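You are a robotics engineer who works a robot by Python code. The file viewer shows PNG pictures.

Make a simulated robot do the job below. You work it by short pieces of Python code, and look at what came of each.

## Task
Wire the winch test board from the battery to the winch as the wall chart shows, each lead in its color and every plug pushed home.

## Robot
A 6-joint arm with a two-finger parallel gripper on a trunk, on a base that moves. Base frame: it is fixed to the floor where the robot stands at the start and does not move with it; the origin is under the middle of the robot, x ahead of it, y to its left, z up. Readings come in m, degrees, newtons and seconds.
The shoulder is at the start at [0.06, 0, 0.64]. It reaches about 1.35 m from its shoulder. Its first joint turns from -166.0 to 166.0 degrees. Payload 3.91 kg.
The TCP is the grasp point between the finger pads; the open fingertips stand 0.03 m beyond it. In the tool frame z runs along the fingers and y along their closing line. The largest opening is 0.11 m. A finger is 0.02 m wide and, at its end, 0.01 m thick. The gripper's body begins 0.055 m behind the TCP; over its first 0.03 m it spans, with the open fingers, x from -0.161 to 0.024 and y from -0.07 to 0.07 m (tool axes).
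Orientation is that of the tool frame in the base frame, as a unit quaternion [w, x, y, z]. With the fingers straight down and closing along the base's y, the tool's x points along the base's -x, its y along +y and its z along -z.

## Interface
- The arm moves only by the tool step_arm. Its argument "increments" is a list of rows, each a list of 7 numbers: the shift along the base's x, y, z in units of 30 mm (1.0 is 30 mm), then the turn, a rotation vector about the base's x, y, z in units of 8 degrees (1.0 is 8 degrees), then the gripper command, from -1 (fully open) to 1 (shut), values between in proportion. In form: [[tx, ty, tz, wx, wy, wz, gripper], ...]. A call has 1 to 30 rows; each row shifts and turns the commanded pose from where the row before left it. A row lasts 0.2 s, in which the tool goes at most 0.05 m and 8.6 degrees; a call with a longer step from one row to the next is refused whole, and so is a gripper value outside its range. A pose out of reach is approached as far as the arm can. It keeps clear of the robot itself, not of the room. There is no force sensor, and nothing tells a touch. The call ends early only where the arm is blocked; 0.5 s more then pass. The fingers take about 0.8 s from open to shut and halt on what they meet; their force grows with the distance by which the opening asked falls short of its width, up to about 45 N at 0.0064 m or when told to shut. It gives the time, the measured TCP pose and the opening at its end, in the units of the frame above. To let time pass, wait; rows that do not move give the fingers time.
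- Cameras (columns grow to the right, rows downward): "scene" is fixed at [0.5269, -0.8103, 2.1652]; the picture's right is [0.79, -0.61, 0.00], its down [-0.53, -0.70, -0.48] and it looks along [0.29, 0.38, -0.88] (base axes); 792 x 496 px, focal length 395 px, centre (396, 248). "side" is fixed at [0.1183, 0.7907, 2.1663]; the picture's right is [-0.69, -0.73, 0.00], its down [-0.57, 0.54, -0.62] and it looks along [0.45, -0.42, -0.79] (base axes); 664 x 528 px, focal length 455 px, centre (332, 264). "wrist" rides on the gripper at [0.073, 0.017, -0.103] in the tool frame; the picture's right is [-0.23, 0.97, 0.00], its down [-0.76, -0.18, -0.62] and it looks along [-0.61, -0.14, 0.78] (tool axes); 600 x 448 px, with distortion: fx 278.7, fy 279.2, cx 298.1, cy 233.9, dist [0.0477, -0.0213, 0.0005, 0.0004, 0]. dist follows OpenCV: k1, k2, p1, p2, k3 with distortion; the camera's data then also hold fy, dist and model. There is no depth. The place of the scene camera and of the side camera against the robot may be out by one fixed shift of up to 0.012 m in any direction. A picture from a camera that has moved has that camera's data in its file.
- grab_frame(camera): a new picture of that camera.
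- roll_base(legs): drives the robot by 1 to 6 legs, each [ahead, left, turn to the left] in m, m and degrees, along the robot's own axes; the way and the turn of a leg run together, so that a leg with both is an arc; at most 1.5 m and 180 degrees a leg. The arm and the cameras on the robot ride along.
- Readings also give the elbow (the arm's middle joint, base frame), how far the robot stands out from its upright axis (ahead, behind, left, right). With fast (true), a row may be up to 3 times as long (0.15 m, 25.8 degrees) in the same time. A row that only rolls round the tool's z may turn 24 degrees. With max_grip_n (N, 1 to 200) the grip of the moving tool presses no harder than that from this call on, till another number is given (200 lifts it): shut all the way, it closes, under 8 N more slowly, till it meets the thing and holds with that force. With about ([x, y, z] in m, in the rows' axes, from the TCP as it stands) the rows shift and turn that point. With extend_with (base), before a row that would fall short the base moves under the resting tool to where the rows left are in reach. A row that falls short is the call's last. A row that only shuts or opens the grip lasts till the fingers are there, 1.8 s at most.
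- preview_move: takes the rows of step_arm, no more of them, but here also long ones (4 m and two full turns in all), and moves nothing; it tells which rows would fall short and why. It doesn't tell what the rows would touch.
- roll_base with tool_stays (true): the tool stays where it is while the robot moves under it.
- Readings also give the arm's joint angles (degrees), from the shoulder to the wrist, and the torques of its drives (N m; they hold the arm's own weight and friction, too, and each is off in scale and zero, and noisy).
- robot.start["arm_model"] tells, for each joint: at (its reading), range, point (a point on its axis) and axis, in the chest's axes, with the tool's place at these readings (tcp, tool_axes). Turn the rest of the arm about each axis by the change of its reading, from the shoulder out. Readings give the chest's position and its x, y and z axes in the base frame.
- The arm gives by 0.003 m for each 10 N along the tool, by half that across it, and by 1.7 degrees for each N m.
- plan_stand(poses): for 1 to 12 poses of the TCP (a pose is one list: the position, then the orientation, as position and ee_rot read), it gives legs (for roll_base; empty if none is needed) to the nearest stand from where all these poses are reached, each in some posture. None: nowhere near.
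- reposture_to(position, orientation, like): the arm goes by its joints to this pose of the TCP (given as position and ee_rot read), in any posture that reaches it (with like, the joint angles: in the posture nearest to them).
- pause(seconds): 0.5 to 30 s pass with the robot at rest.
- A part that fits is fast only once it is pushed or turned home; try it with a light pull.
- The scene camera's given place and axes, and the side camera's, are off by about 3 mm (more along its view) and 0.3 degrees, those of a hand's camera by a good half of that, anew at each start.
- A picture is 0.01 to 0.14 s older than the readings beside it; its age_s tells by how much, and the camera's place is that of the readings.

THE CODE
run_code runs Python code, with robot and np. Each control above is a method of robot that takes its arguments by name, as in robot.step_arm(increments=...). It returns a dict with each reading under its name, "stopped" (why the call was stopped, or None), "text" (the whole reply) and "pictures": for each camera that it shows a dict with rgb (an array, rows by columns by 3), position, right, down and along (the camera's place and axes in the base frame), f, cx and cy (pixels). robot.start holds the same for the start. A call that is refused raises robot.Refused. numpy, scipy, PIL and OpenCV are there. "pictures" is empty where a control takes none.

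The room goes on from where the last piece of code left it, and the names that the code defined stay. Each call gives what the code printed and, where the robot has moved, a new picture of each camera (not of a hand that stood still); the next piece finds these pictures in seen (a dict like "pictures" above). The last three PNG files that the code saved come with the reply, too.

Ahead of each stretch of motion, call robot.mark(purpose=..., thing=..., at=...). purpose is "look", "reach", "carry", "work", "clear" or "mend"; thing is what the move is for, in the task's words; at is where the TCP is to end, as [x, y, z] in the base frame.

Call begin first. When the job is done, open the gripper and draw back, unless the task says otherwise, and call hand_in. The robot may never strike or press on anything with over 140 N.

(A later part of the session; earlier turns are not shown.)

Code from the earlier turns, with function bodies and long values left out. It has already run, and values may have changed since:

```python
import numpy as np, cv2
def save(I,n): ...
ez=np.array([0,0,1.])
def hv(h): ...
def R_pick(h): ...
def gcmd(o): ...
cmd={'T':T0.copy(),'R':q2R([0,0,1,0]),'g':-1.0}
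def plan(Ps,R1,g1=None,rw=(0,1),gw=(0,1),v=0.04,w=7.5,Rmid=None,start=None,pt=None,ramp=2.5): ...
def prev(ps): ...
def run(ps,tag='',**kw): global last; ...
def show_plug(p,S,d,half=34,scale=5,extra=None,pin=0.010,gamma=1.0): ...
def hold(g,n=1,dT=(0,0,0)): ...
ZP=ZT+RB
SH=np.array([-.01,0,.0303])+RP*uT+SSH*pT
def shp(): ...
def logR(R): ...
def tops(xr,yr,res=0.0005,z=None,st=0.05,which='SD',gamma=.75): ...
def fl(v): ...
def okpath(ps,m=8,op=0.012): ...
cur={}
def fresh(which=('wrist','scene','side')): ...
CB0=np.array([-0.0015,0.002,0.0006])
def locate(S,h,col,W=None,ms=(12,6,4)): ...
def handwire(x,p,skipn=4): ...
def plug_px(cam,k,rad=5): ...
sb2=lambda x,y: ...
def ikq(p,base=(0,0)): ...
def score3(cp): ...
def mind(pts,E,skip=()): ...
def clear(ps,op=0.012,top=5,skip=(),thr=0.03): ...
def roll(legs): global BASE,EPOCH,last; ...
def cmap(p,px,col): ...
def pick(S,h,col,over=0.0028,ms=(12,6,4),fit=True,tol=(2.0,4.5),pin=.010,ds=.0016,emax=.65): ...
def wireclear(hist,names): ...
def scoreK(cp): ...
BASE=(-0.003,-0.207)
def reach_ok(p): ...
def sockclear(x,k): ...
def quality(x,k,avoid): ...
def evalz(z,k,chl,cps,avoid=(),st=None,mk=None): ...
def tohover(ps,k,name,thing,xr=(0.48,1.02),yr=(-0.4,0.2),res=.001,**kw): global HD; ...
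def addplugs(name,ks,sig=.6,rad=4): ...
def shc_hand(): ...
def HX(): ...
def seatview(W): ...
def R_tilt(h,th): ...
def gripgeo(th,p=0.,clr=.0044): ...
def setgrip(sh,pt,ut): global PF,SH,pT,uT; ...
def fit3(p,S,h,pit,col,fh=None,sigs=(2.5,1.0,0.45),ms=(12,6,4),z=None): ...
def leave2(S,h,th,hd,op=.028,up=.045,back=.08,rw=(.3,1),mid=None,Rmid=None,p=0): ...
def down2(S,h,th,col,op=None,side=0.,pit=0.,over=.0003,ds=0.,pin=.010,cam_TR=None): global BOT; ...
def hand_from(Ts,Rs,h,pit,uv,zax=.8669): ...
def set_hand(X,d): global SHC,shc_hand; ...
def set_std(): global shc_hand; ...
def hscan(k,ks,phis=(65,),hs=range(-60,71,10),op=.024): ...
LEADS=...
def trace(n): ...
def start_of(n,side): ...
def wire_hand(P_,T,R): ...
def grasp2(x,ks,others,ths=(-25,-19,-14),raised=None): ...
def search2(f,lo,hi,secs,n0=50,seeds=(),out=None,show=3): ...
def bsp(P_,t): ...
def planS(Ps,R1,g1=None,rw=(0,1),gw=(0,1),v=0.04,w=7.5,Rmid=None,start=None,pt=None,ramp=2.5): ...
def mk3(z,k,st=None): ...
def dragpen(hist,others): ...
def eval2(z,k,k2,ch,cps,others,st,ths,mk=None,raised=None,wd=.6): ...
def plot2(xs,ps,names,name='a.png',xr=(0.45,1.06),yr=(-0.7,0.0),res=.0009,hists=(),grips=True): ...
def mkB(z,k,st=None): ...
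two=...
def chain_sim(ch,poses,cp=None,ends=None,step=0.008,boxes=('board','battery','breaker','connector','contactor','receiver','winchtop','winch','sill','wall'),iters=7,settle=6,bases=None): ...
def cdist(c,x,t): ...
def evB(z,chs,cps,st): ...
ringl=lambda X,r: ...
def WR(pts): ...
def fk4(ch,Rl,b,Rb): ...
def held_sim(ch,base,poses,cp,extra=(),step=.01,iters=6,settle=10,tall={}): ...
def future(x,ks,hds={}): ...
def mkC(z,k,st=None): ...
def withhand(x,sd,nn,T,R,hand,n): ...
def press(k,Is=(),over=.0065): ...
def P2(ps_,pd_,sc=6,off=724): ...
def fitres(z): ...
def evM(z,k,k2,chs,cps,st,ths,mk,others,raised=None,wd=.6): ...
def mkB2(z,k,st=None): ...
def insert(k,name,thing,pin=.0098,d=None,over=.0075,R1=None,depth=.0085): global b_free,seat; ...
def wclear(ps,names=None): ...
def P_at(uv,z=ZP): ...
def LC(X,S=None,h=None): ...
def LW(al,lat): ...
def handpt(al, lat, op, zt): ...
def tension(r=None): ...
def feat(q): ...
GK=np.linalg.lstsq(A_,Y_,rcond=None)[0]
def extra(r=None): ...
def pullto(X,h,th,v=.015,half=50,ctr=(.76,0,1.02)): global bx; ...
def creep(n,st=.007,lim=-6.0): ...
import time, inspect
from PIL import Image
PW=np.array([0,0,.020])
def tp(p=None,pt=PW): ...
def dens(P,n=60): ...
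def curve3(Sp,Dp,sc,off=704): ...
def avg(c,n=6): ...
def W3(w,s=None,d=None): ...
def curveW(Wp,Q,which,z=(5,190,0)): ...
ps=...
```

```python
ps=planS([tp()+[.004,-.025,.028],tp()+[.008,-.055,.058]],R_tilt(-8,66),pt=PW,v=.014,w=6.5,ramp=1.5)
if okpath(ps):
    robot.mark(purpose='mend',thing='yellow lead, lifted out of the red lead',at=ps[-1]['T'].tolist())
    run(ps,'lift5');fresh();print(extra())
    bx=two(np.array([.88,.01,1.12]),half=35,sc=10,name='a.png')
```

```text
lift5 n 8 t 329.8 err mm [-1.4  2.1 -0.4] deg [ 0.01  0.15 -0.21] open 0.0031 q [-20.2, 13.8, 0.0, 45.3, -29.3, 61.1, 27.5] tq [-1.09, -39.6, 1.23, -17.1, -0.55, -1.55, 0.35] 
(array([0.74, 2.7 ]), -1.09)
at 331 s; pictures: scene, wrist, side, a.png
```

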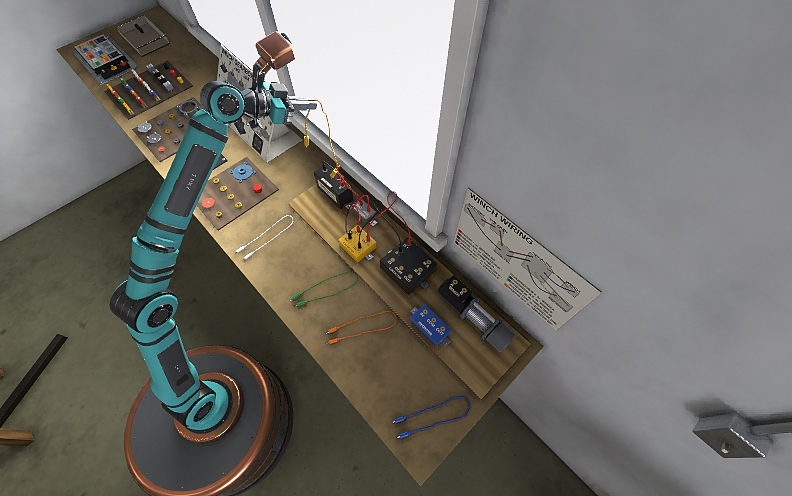

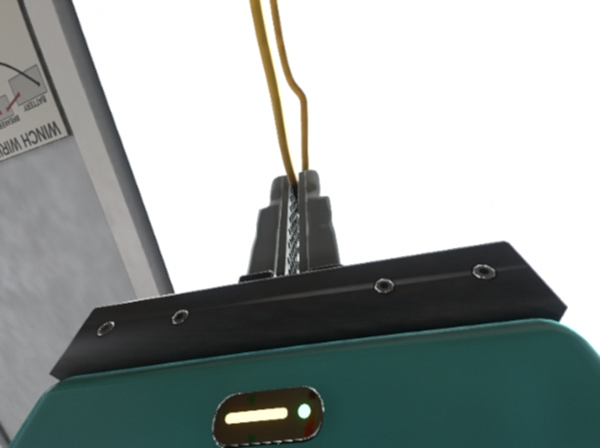

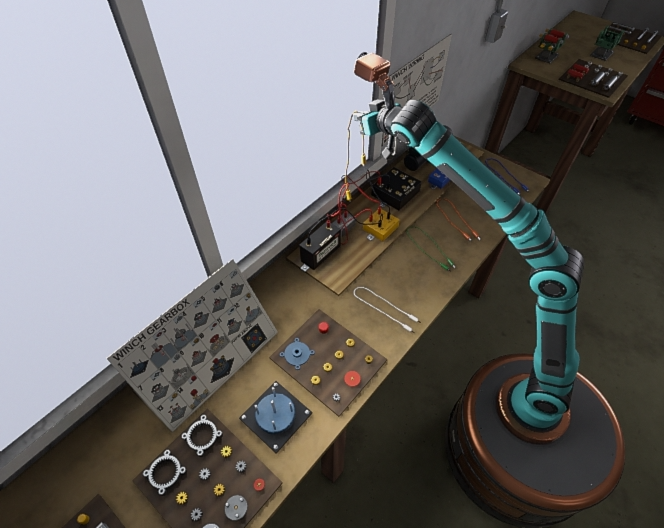

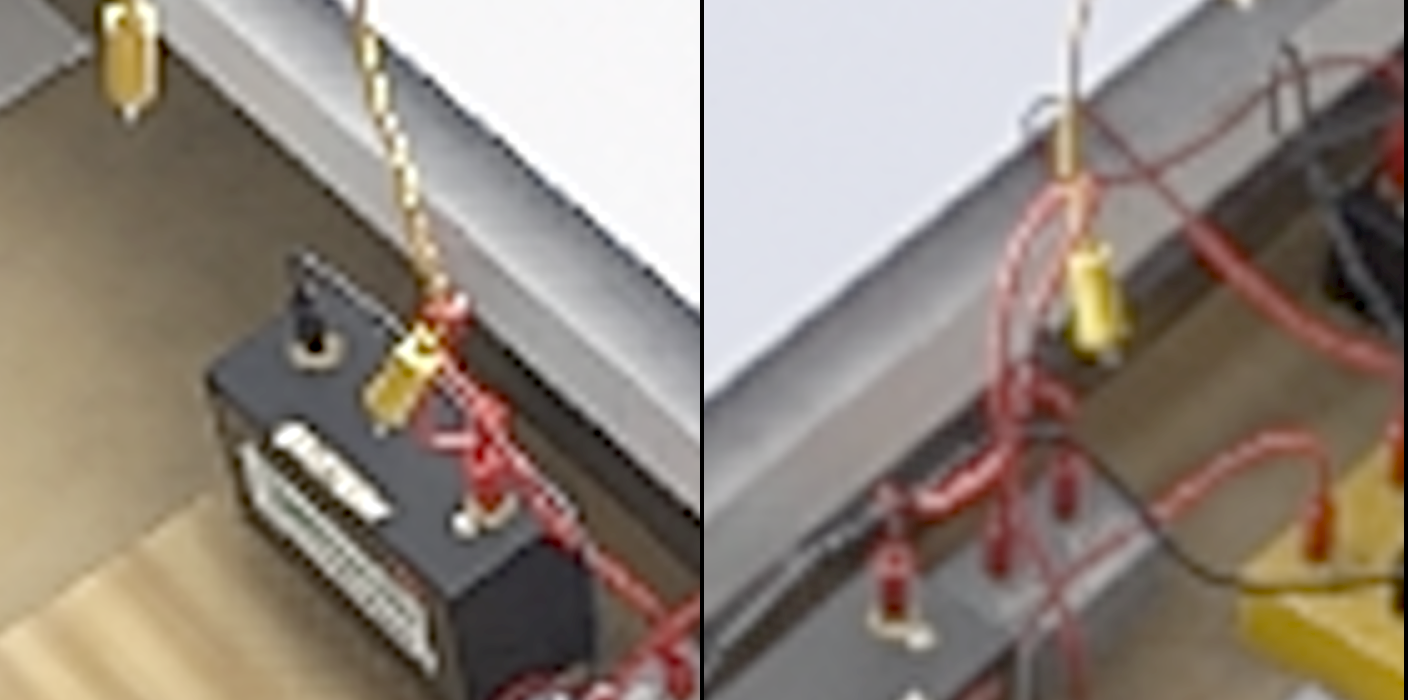

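```python
X,e=P2((447,308),(1080,185),10,704);print(X,e,np.linalg.norm(X-[.96,-.044,.955]).round(3),np.linalg.norm(X-[.931,.036,1.01]).round(3))
print(P2((425,345),(1090,255),10,704),P2((382,420),(1103,345),10,704),tp())
ps=planS([tp()+[.012,0,.015],tp()+[.024,0,.03]],R_tilt(-8,70),pt=PW,v=.009,w=6.5,ramp=1.5)
if okpath(ps):
    robot.mark(purpose='mend',thing='yellow lead, lifted out of the red lead',at=ps[-1]['T'].tolist())
    run(ps,'lift6');fresh();print(extra())
    bx=two(np.array([.89,0,1.14]),half=35,sc=10,name='a.png')
```

```text
[ 0.9035 -0.0219  1.1558] [0.6, 0.6] 0.21 0.159
(array([ 0.8944, -0.0164,  1.1364]), [1.2, 1.2]) (array([ 0.8782, -0.0109,  1.1079]), [1.9, 1.9]) [ 0.8642 -0.019   1.4308]
lift6 n 6 t 332.2 err mm [-1.8  1.4  1.1] deg [ 0.3   0.31 -0.2 ] open 0.0031 q [-19.7, 18.2, 0.0, 36.4, -29.4, 61.3, 25.7] tq [-0.7, -41.26, 1.27, -15.65, -0.32, -1.45, 0.31] 
(array([2.7 , 4.02]), -0.7)
at 334 s; pictures: scene, wrist, side, a.png
```

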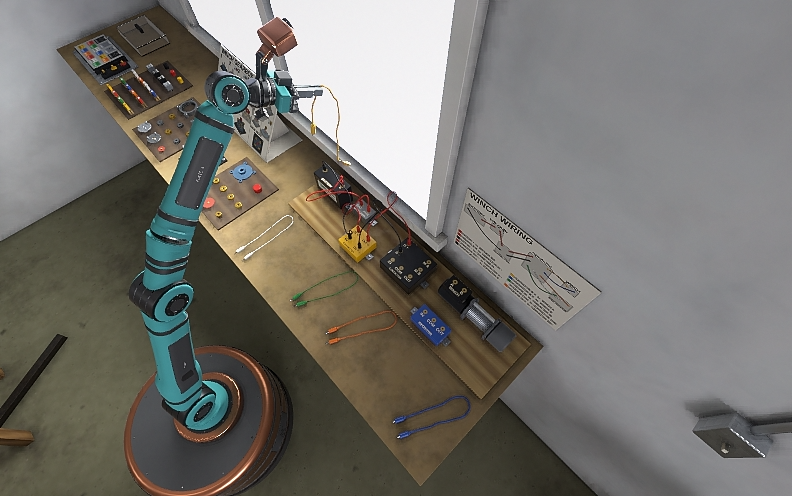

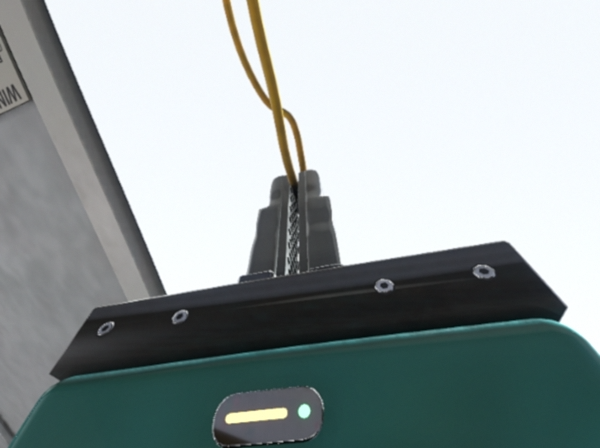

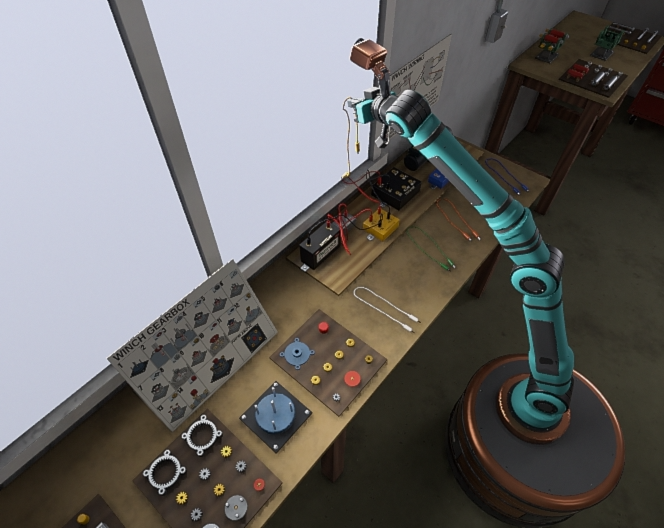

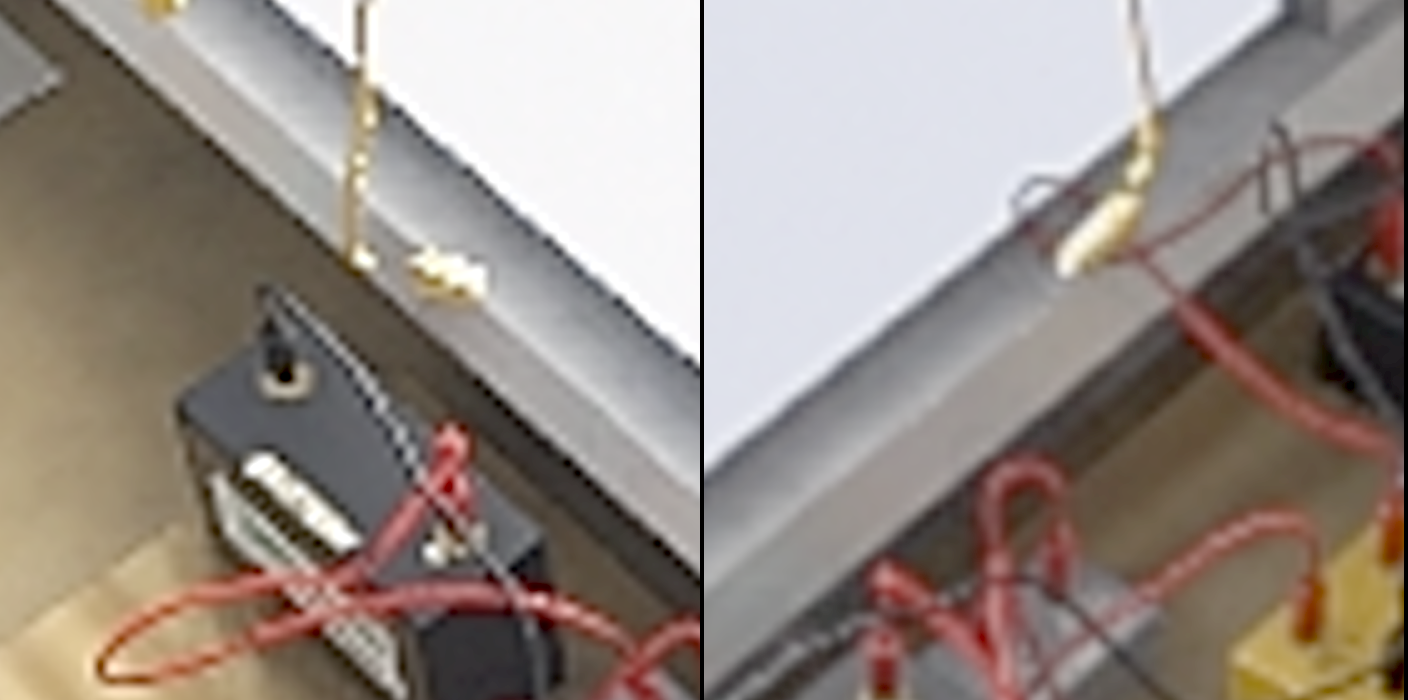

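```python
print(LEADS)
fresh();save(tops((.45,1.05),(-.9,.2),.0011,st=.1,which='S'),'a.png')
bx=two(np.array([.88,-.02,1.32]),half=60,sc=350/60,name='b.png')
```

```text
{'R3': ((0.5731, -0.5), 6.7, [(0.67, -0.486), (0.7, -0.479), (0.75, -0.466), (0.785, -0.464), (0.805, -0.473), (0.813, -0.49), (0.808, -0.507), (0.785, -0.516), (0.73, -0.522), (0.67, -0.53)], (0.5785, -0.54), 8), 'orange': ((0.582, -0.371), -16, [(0.68, -0.403), (0.72, -0.416), (0.77, -0.432), (0.795, -0.448), (0.801, -0.465), (0.79, -0.485), (0.765, -0.488), (0.73, -0.469), (0.69, -0.446), (0.66, -0.432)], (0.573, -0.402), -18), 'green': ((0.556, -0.197), -3, [(0.65, -0.203), (0.72, -0.212), (0.77, -0.225), (0.787, -0.243), (0.786, -0.262), (0.77, -0.277), (0.73, -0.28), (0.68, -0.271), (0.64, -0.256)], (0.558, -0.227), -15), 'K2': ((0.5517, -0.5801), 3, [(0.65, -0.572), (0.72, -0.567), (0.765, -0.566), (0.787, -0.576), (0.79, -0.592), (0.782, -0.61), (0.755, -0.618), (0.7, -0.621), (0.64, -0.622)], (0.5539, -0.6241), 2.5), 'blue': ((0.603, -0.728), -16, [(0.69, -0.755), (0.73, -0.769), (0.78, -0.781), (0.808, -0.795), (0.818, -0.815), (0.81, -0.835), (0.785, -0.843), (0.745, -0.828), (0.7, -0.808), (0.67, -0.797)], (0.588, -0.77), -17)}
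at 339 s; pictures: a.png, b.png
```

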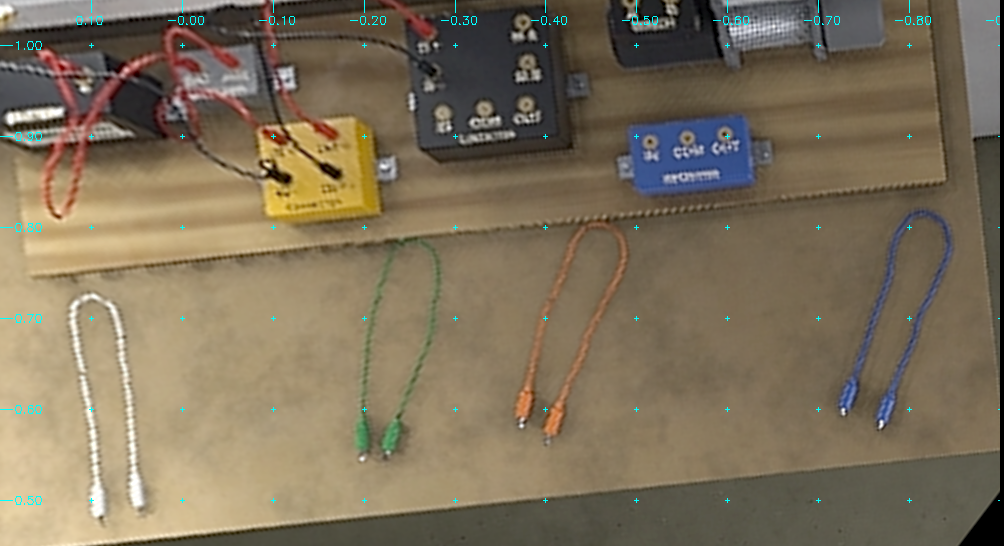

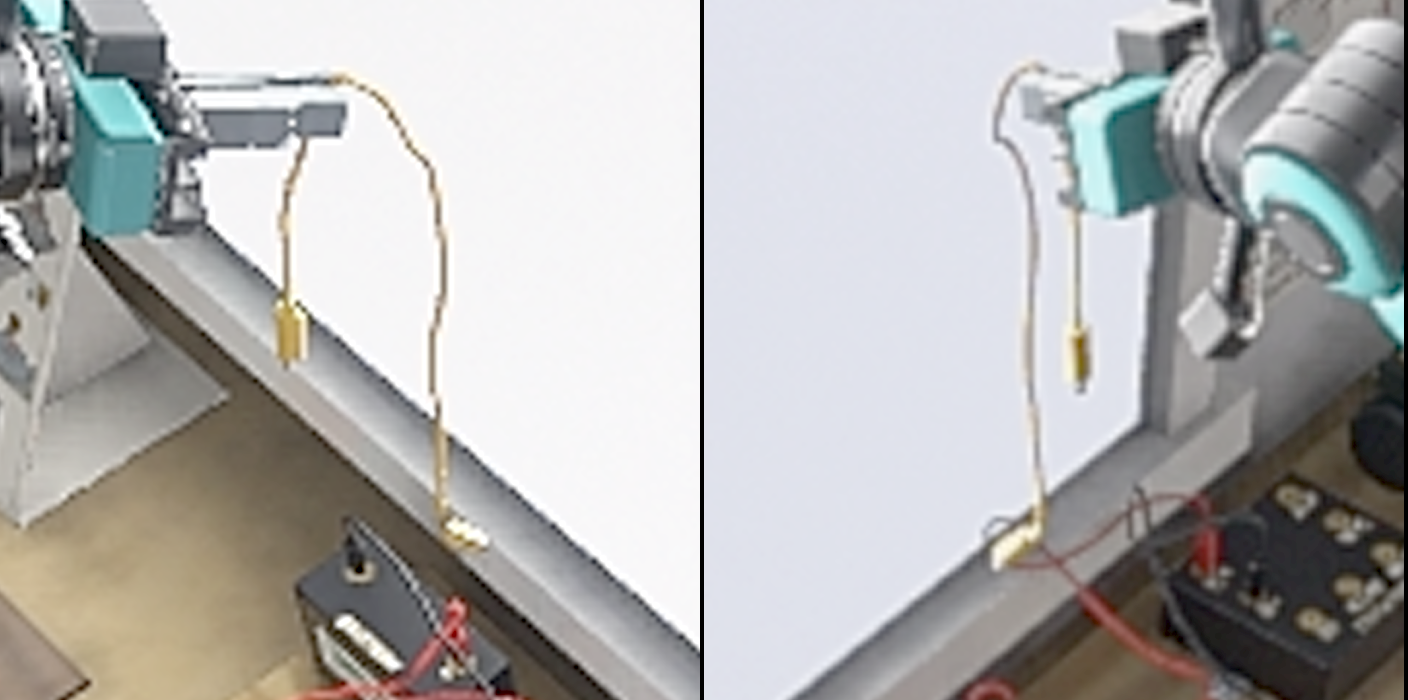

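```python
def resample(keys,dt):
    """keys: (time in rows, point, heading, tilt); smooth PCHIP/cubic path of the pinch point"""
    from scipy.interpolate import CubicSpline
    t=np.array([k[0] for k in keys],float);V=np.array([np.r_[k[1],k[2],k[3]] for k in keys]);cs=CubicSpline(t,V,bc_type='clamped')
    out=[]
    for v in cs(np.arange(1,t[-1]+1)):
        R=R_tilt(v[3],v[4]);out.append({'T':v[:3]-R@dt,'R':R,'g':cmd['g']})
    return out
keys=[(0,tp(),-8,70),(6,[.815,-.115,1.448],-12,69),(12,[.665,-.32,1.385],-20,68),(18,[.555,-.525,1.275],-27,68),(24,[.527,-.607,1.155],-25,68),(28,[.560,-.592,1.085],-13,64),(32,[.612,-.568,1.020],-2,57),(36,[.672,-.556,.955],4,42),(40,[.722,-.551,.903],6,23),(44,[.738,-.550,.884],6,16)]
ps=resample(keys,PW)
Pp=np.array([tp(p) for p in ps]);print(Pp.round(3)[::2]);print('step',np.linalg.norm(np.diff([cmd['T']]+[p['T'] for p in ps],axis=0),axis=1).max().round(3),max(np.degrees(np.linalg.norm(logR(a['R']@b['R'].T))) for a,b in zip(ps[1:],ps[:-1])))
print([ikq(p,BASE)[1] for p in ps]);print(clear(ps,.004),prev(ps))
```

```text
[[ 0.886 -0.022  1.461]
 [ 0.868 -0.046  1.459]
 [ 0.836 -0.088  1.453]
 [ 0.792 -0.145  1.441]
 [ 0.742 -0.21   1.424]
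 [ 0.69  -0.283  1.399]
 [ 0.642 -0.358  1.369]
 [ 0.601 -0.431  1.334]
 [ 0.568 -0.497  1.295]
 [ 0.544 -0.549  1.255]
 [ 0.529 -0.584  1.214]
 [ 0.525 -0.603  1.174]
 [ 0.532 -0.607  1.137]
 [ 0.549 -0.598  1.102]
 [ 0.572 -0.585  1.069]
 [ 0.598 -0.573  1.036]
 [ 0.627 -0.564  1.004]
 [ 0.657 -0.558  0.971]
 [ 0.687 -0.554  0.94 ]
 [ 0.712 -0.552  0.914]
 [ 0.729 -0.55   0.895]
 [ 0.737 -0.55   0.885]]
step 0.047 5.116406541795349
[65, 64, 63, 62, 61, 60, 59, 57, 56, 54, 52, 50, 48, 46, 44, 42, 40, 38, 36, 35, 34, 33, 33, 33, 34, 36, 38, 40, 42, 43, 44, 45, 46, 47, 49, 50, 53, 55, 58, 61, 63, 65, 65, 66]
[(('fingers', 'table'), 11, 43)] every row is in reach
at 343 s; pictures: scene, wrist, side
```

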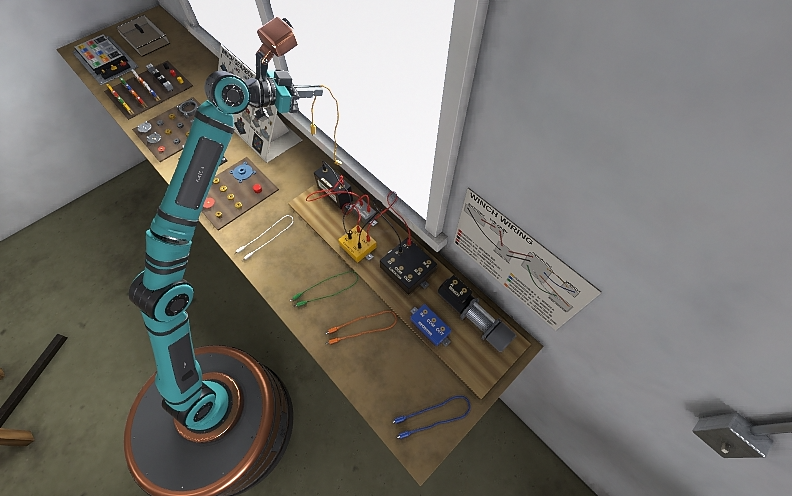

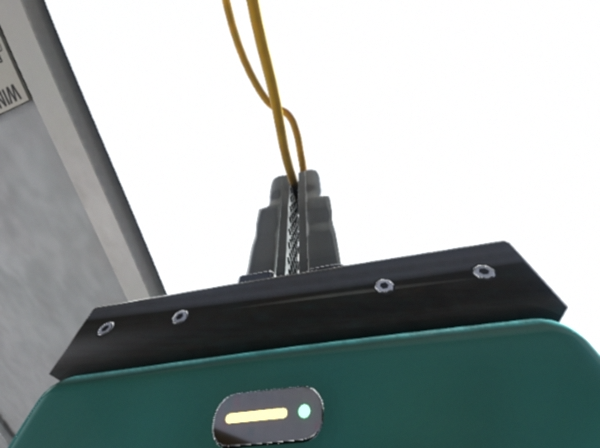

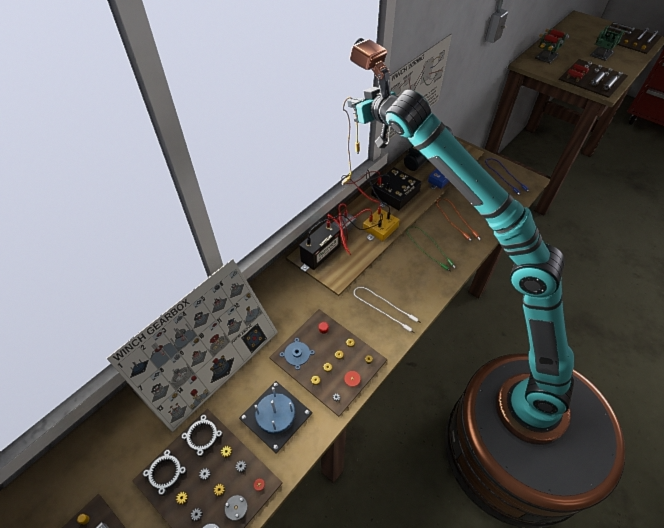

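```python
keys=[(0,tp(),-8,70),(6,[.815,-.115,1.448],-12,69),(12,[.665,-.32,1.385],-20,68),(18,[.558,-.52,1.275],-27,68),(24,[.532,-.600,1.155],-25,68),(30,[.572,-.585,1.068],-11,63)]
ps=resample(keys,PW)
if okpath(ps):
    robot.mark(purpose='mend',thing='yellow lead, laid down on the free bench',at=ps[-1]['T'].tolist())
    run(ps,'lay1');fresh()
    bx=two(np.array([.62,-.6,.93]),half=55,sc=350/55,name='a.png')
```

```text
lay1 n 30 t 355.1 err mm [-1.9  0.1  2.8] deg [ 0.25  0.1  -0.16] open 0.0031 q [47.0, -12.6, 0.0, 113.2, 59.1, 37.9, -71.1] tq [-1.16, -14.71, 0.98, -20.29, 0.85, -0.52, 0.34]
at 356 s; pictures: scene, wrist, side, a.png
```

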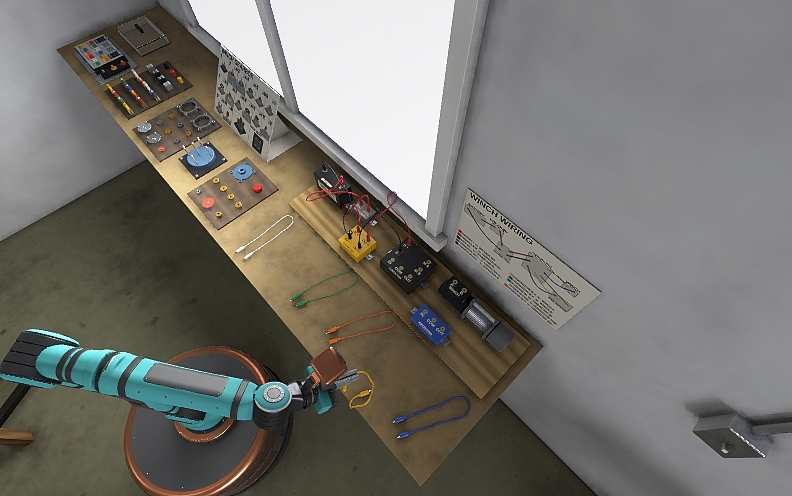

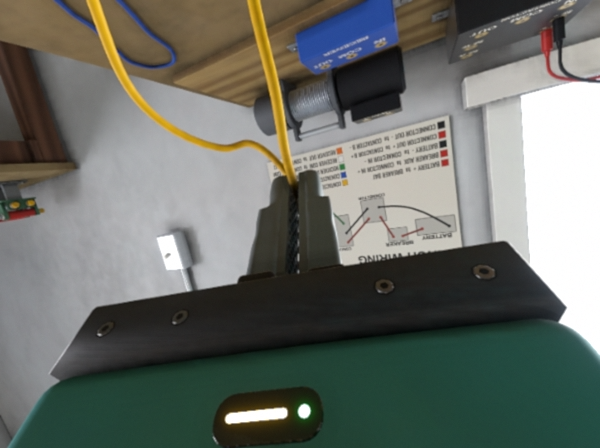

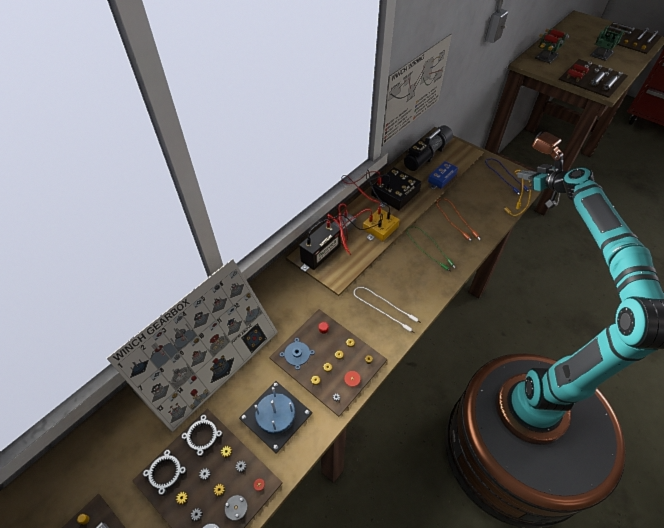

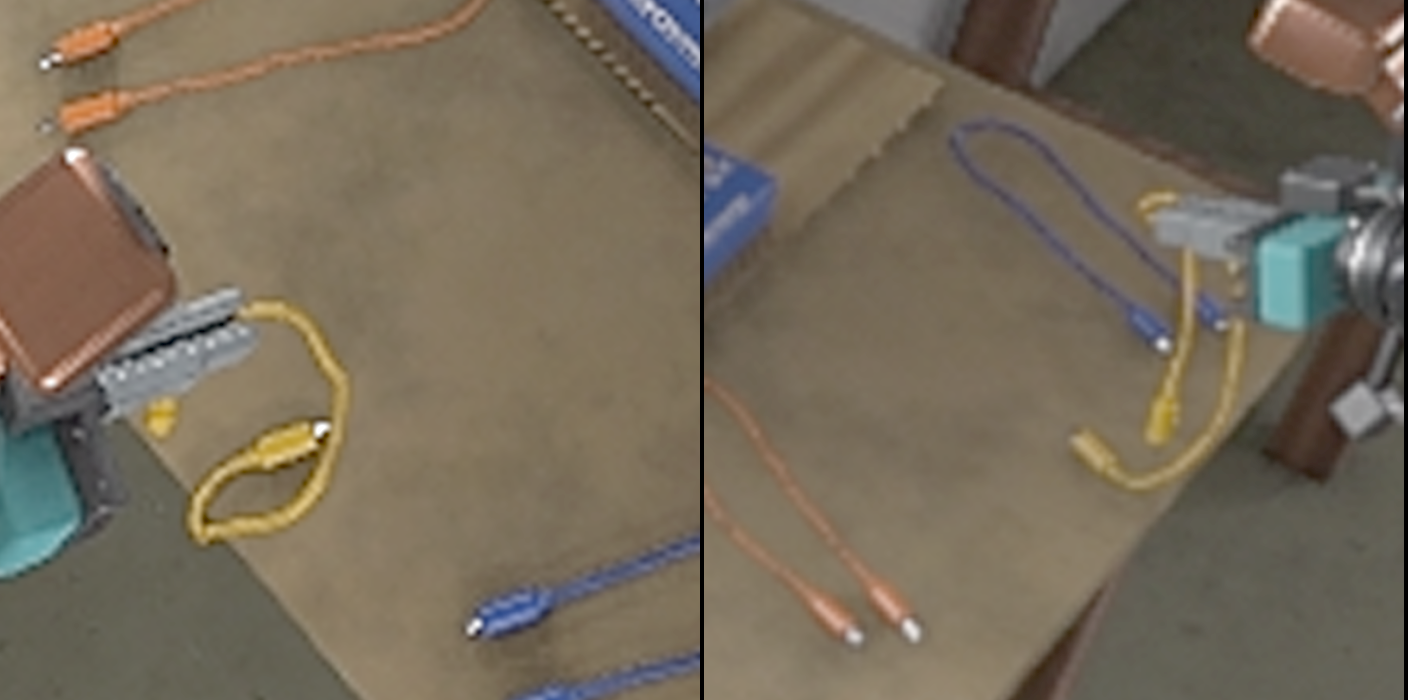

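```python
s_=350/55
print(P2((318,430),(1075,438),s_,704),P2((258,455),(1112,470),s_,704),P2((162,425),(1160,435),s_,704),P2((200,530),(1200,455),s_,704),P2((342,385),(1225,250),s_,704))
keys=[(0,tp(),-11,63),(5,[.618,-.540,1.030],-8,58),(9,[.680,-.526,.962],-7,43),(13,[.732,-.532,.905],-8,24),(17,[.750,-.536,.884],-8,16)]
ps=resample(keys,PW);print(np.array([tp(p) for p in ps]).round(3))
if okpath(ps):
    robot.mark(purpose='mend',thing='yellow lead, laid down on the free bench',at=ps[-1]['T'].tolist())
    run(ps,'lay2');fresh()
    bx=two(np.array([.68,-.56,.88]),half=55,sc=350/55,name='a.png')
    save(tops((.5,.86),(-.76,-.38),.0006,st=.05),'b.png')
```

```text
(array([ 0.591 , -0.6102,  0.869 ]), [1.0, 1.0]) (array([ 0.5601, -0.6023,  0.8696]), [0.1, 0.1]) (array([ 0.5322, -0.5753,  0.938 ]), [1.6, 1.6]) (array([ 0.5192, -0.6183,  0.9015]), [0.6, 0.6]) (array([ 0.5822, -0.632 ,  1.0288]), [20.4, 20.4])
[[ 0.574 -0.582  1.066]
 [ 0.581 -0.573  1.062]
 [ 0.591 -0.562  1.054]
 [ 0.604 -0.55   1.043]
 [ 0.618 -0.54   1.03 ]
 [ 0.633 -0.533  1.014]
 [ 0.649 -0.528  0.997]
 [ 0.664 -0.526  0.98 ]
 [ 0.68  -0.526  0.962]
 [ 0.695 -0.527  0.945]
 [ 0.709 -0.528  0.93 ]
 [ 0.722 -0.53   0.916]
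 [ 0.732 -0.532  0.905]
 [ 0.74  -0.534  0.896]
 [ 0.746 -0.535  0.889]
 [ 0.749 -0.536  0.885]
 [ 0.75  -0.536  0.884]]
lay2 n 17 t 359.4 err mm [-4.  -0.9 -1.5] deg [ 0.28  0.08 -0.53] open 0.0031 q [26.9, 11.4, 0.0, 94.8, 6.2, 58.7, -21.4] tq [-0.15, -38.54, 0.94, -19.48, 0.19, -0.64, 0.3]
at 361 s; pictures: scene, wrist, side, a.png, b.png
```

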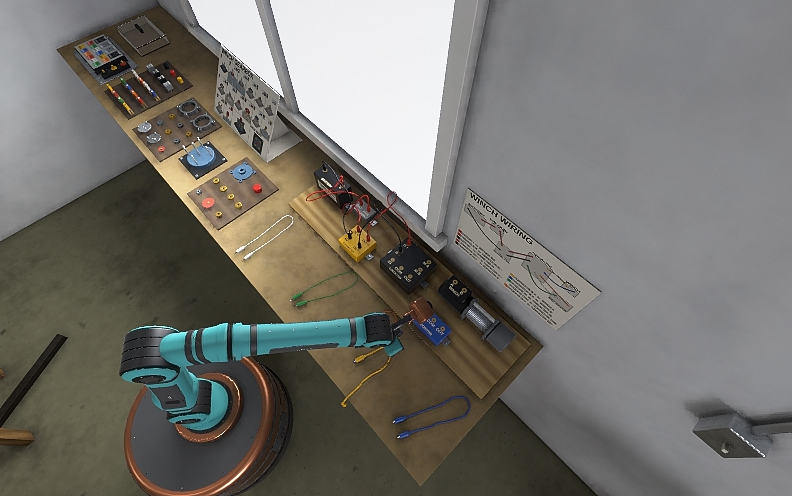

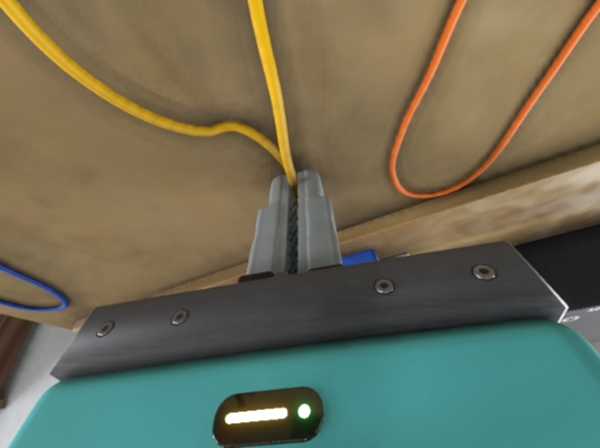

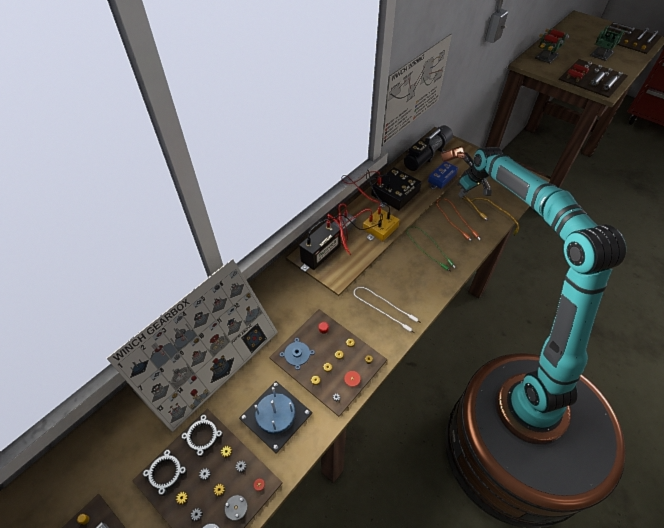

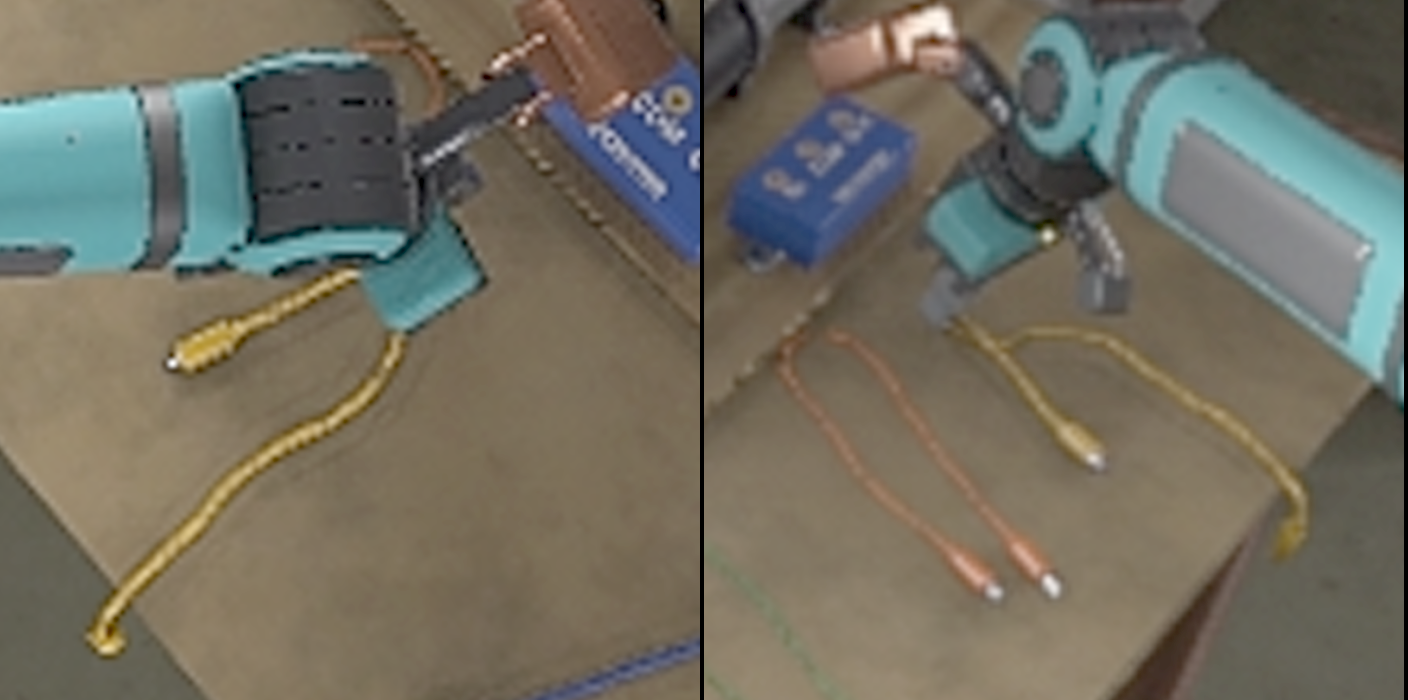

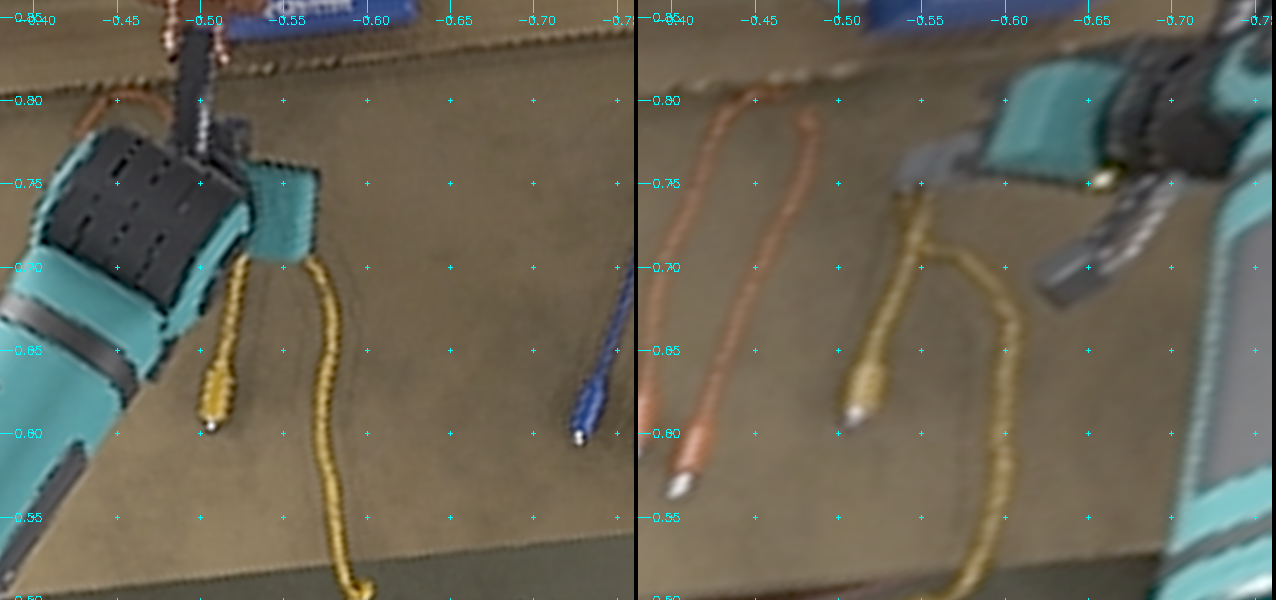

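```python
S=np.array([.616,-.509,ZP]);h=-11;g=gcmd(.028)
p0=hold(g,1);a=shp();goal=S+[0,0,.045]-CB0
ps=plan([a+[0,0,.05],a+[-.02,.003,.08],goal+[0,0,.06],goal],R_pick(h),g,rw=(.25,1),start=p0[-1])
fin=[{'T':S-R_pick(h)@SH,'R':R_pick(h),'g':0}]
print(len(ps),clear(ps,.028),clear(fin,.028,4),prev(p0+ps+fin))
if okpath(p0+ps):
    robot.mark(purpose='clear',thing='yellow lead',at=fl(ps[2]['T']));run(p0,'open')
    robot.mark(purpose='reach',thing='plug of the yellow lead',at=fl(fin[0]['T']));run(ps,'pre');fresh()
    save(tops((.47,.86),(-.76,-.38),.0006,st=.05),'b.png')
```

```text
10 [(('fingers', 'table'), 19, 0), (('housing', 'receiver'), 19, 9)] [(('fingers', 'table'), 0, 0), (('housing', 'receiver'), 5, 0), (('housing', 'board'), 11, 0), (('housing', 'table'), 19, 0)] every row is in reach
open n 1 t 362.4 err mm [-3.7 -1.1 -1.2] deg [-0.17  0.45 -0.48] open 0.0283 q [26.8, 11.5, 0.0, 94.7, 5.6, 58.9, -21.1] tq [-0.62, -39.69, 1.35, -20.07, 0.31, -0.59, 0.3] 
pre n 10 t 365.2 err mm [-2.7  0.8  0.6] deg [-0.23  0.55 -0.34] open 0.0283 q [25.7, 14.7, 0.0, 88.0, -6.6, 101.5, -14.6] tq [-1.49, -42.71, 1.12, -19.17, 0.07, 0.38, 0.4]
at 365 s; pictures: scene, wrist, side, b.png
```

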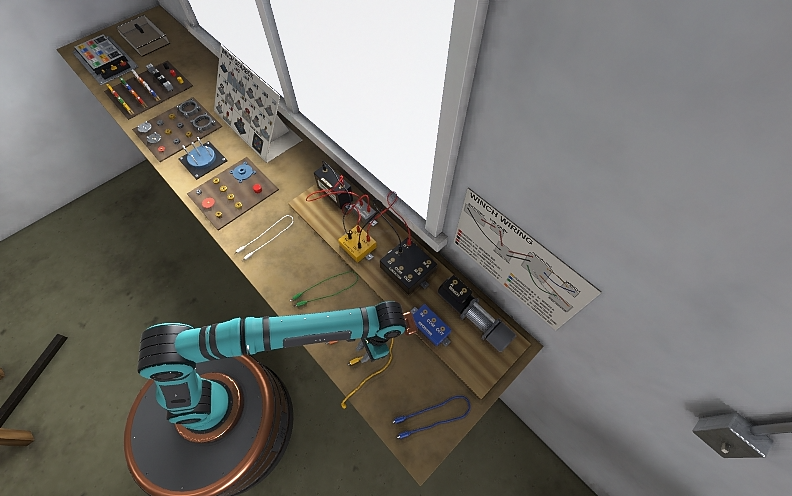

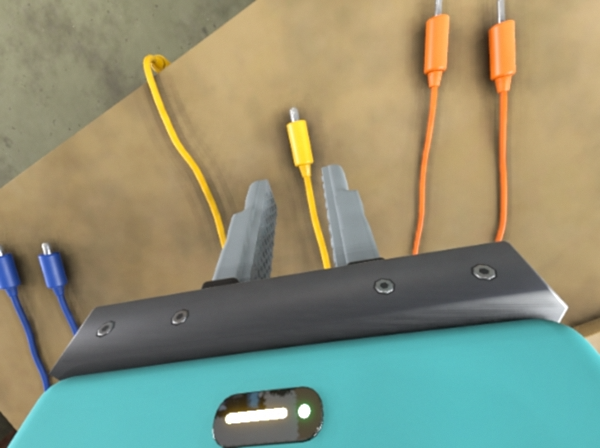

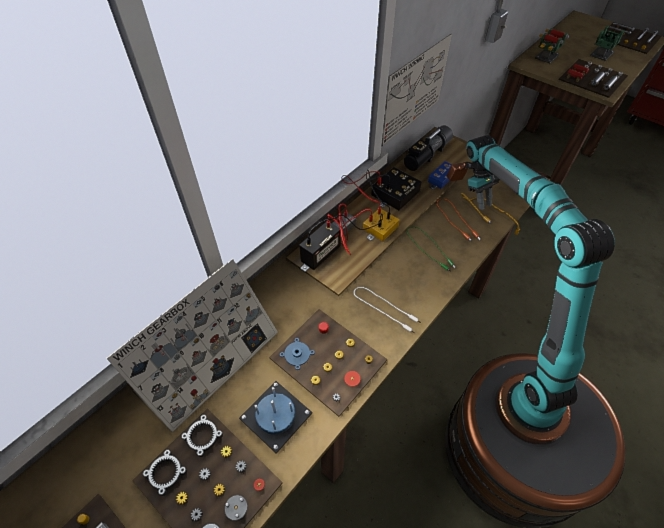

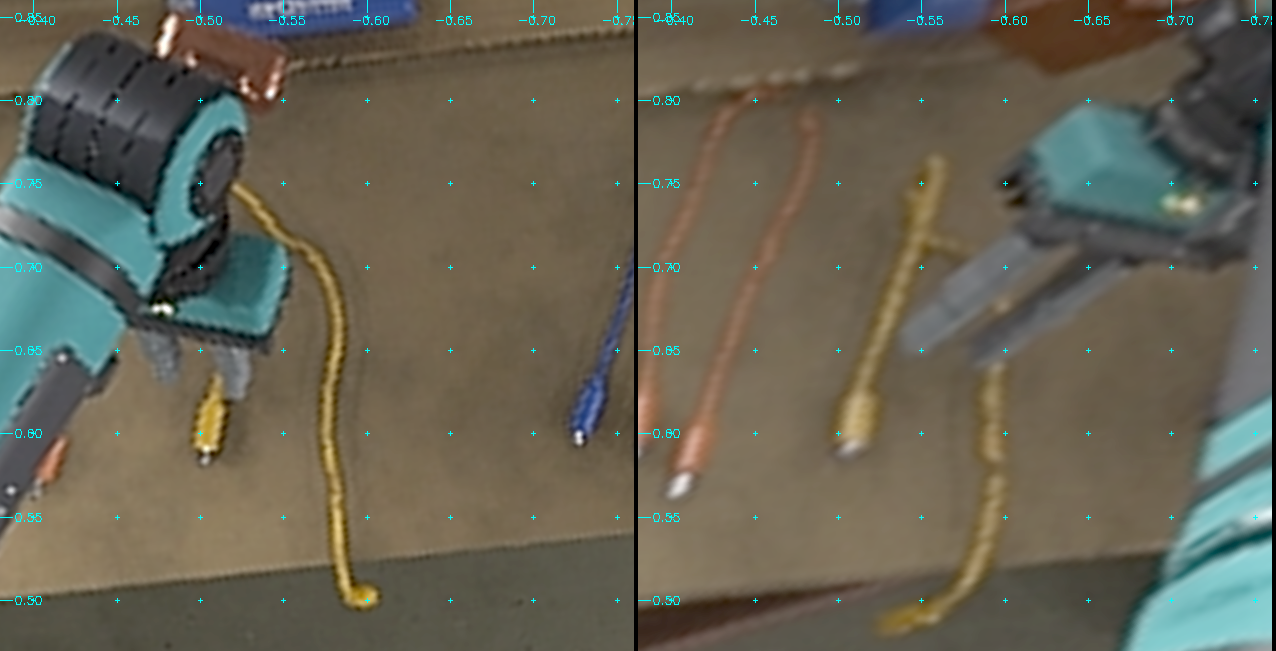

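```python
S,h,e,cam,T,R=locate(np.array([.594,-.504,ZP]),-11,'yellow');print(S,h,e)
save(show_plug(cam,S,hv(h),36,4),'c.png')
bx=two(np.array([.64,-.55,.87]),half=55,sc=350/55,name='a.png')
```

```text
[ 0.5903 -0.5026  0.866 ] -12.005208193223332 0.5570051742427371
at 365 s; pictures: c.png, a.png
```

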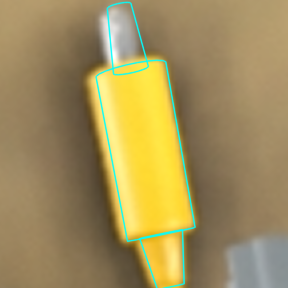

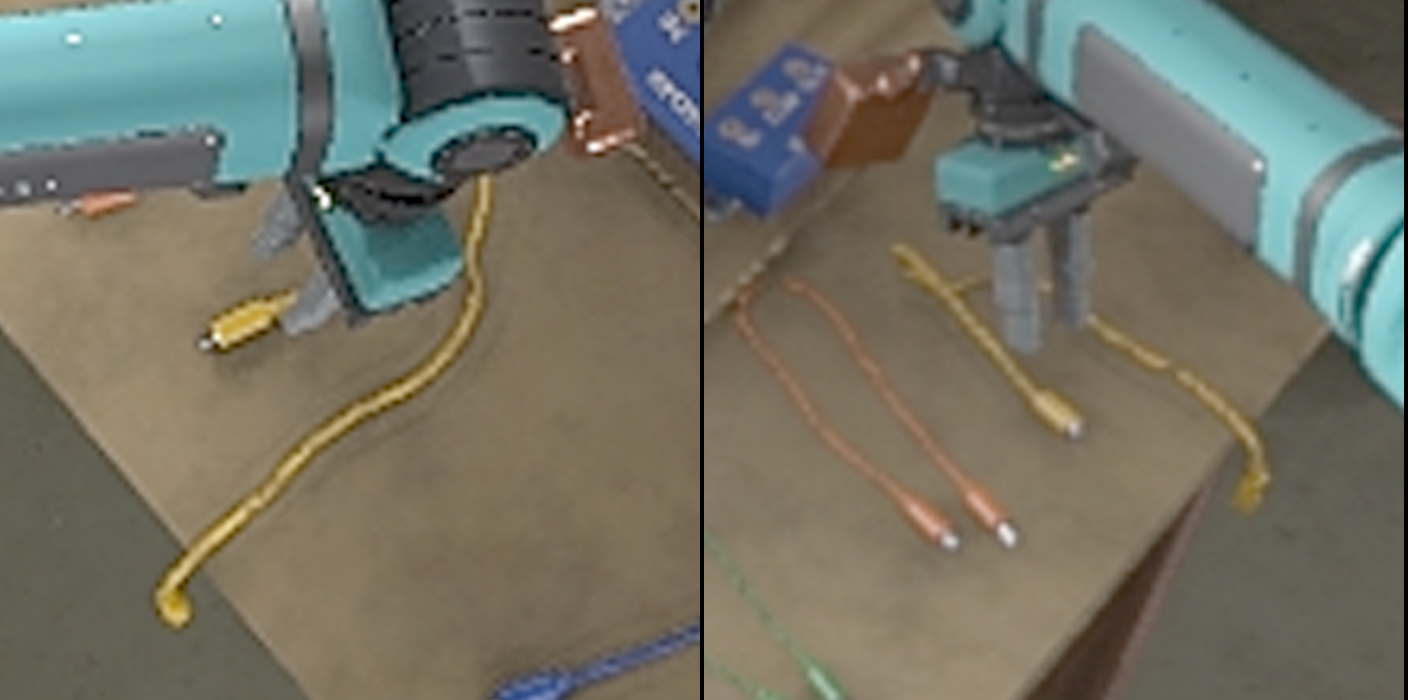

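```python
set_std()
s_=350/55
UY=curve3([(484,185),(474,260),(470,320),(425,375),(360,412),(300,460),(245,515),(190,565),(168,598)],[(915,280),(960,290),(1000,278),(1045,288),(1095,320),(1160,362),(1215,400),(1255,445),(1258,478)],s_);print(UY.round(3),P2((176,615),(1245,503),s_,704))
robot.mark(purpose='reach',thing='plug of the yellow lead',at=fl(S-R_pick(h)@SH))
ok=pick(S+.0004*np.cross(hv(h),ez),h,'yellow',fit=False);print(ok)
```

```text
[[ 0.738 -0.528  0.879  6.1  ]
 [ 0.718 -0.552  0.866  0.1  ]
 [ 0.698 -0.576  0.873  0.1  ]
 [ 0.663 -0.585  0.877  0.   ]
 [ 0.626 -0.58   0.88   0.2  ]
 [ 0.589 -0.581  0.878  0.3  ]
 [ 0.553 -0.585  0.872  0.2  ]
 [ 0.519 -0.585  0.86   0.2  ]
 [ 0.501 -0.587  0.835  0.1  ]] (array([ 0.5009, -0.5909,  0.8061]), [1.4, 1.4])
plug [ 0.5903 -0.503   0.866 ] -12.0 0
[(('fingers', 'table'), -3, 0), (('housing', 'table'), 16, 0), (('housing', 'board'), 23, 0)]
down n 6 t 366.6 err mm [-4.2 -0.1  2.3] deg [-0.08  0.57 -0.31] open 0.0284 q [26.2, 13.3, 0.0, 94.8, -6.3, 96.4, -13.7] tq [-0.21, -37.47, 0.96, -16.7, -0.11, -0.09, 0.35] 
at bottom: along 0.4 side 0.2 dh -0.4 e 0.5 corner z 0.8597
close n 1 t 367.1 err mm [-4.1  0.3  2.4] deg [-0.13  0.12 -0.32] open 0.0113 q [26.2, 13.2, 0.0, 94.9, -6.2, 96.1, -13.7] tq [0.08, -37.13, 1.06, -16.86, -0.26, -0.27, 0.34] 
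in hand [0.94 0.46] 159.5
True
at 367 s; pictures: scene, wrist, side, a.png
```

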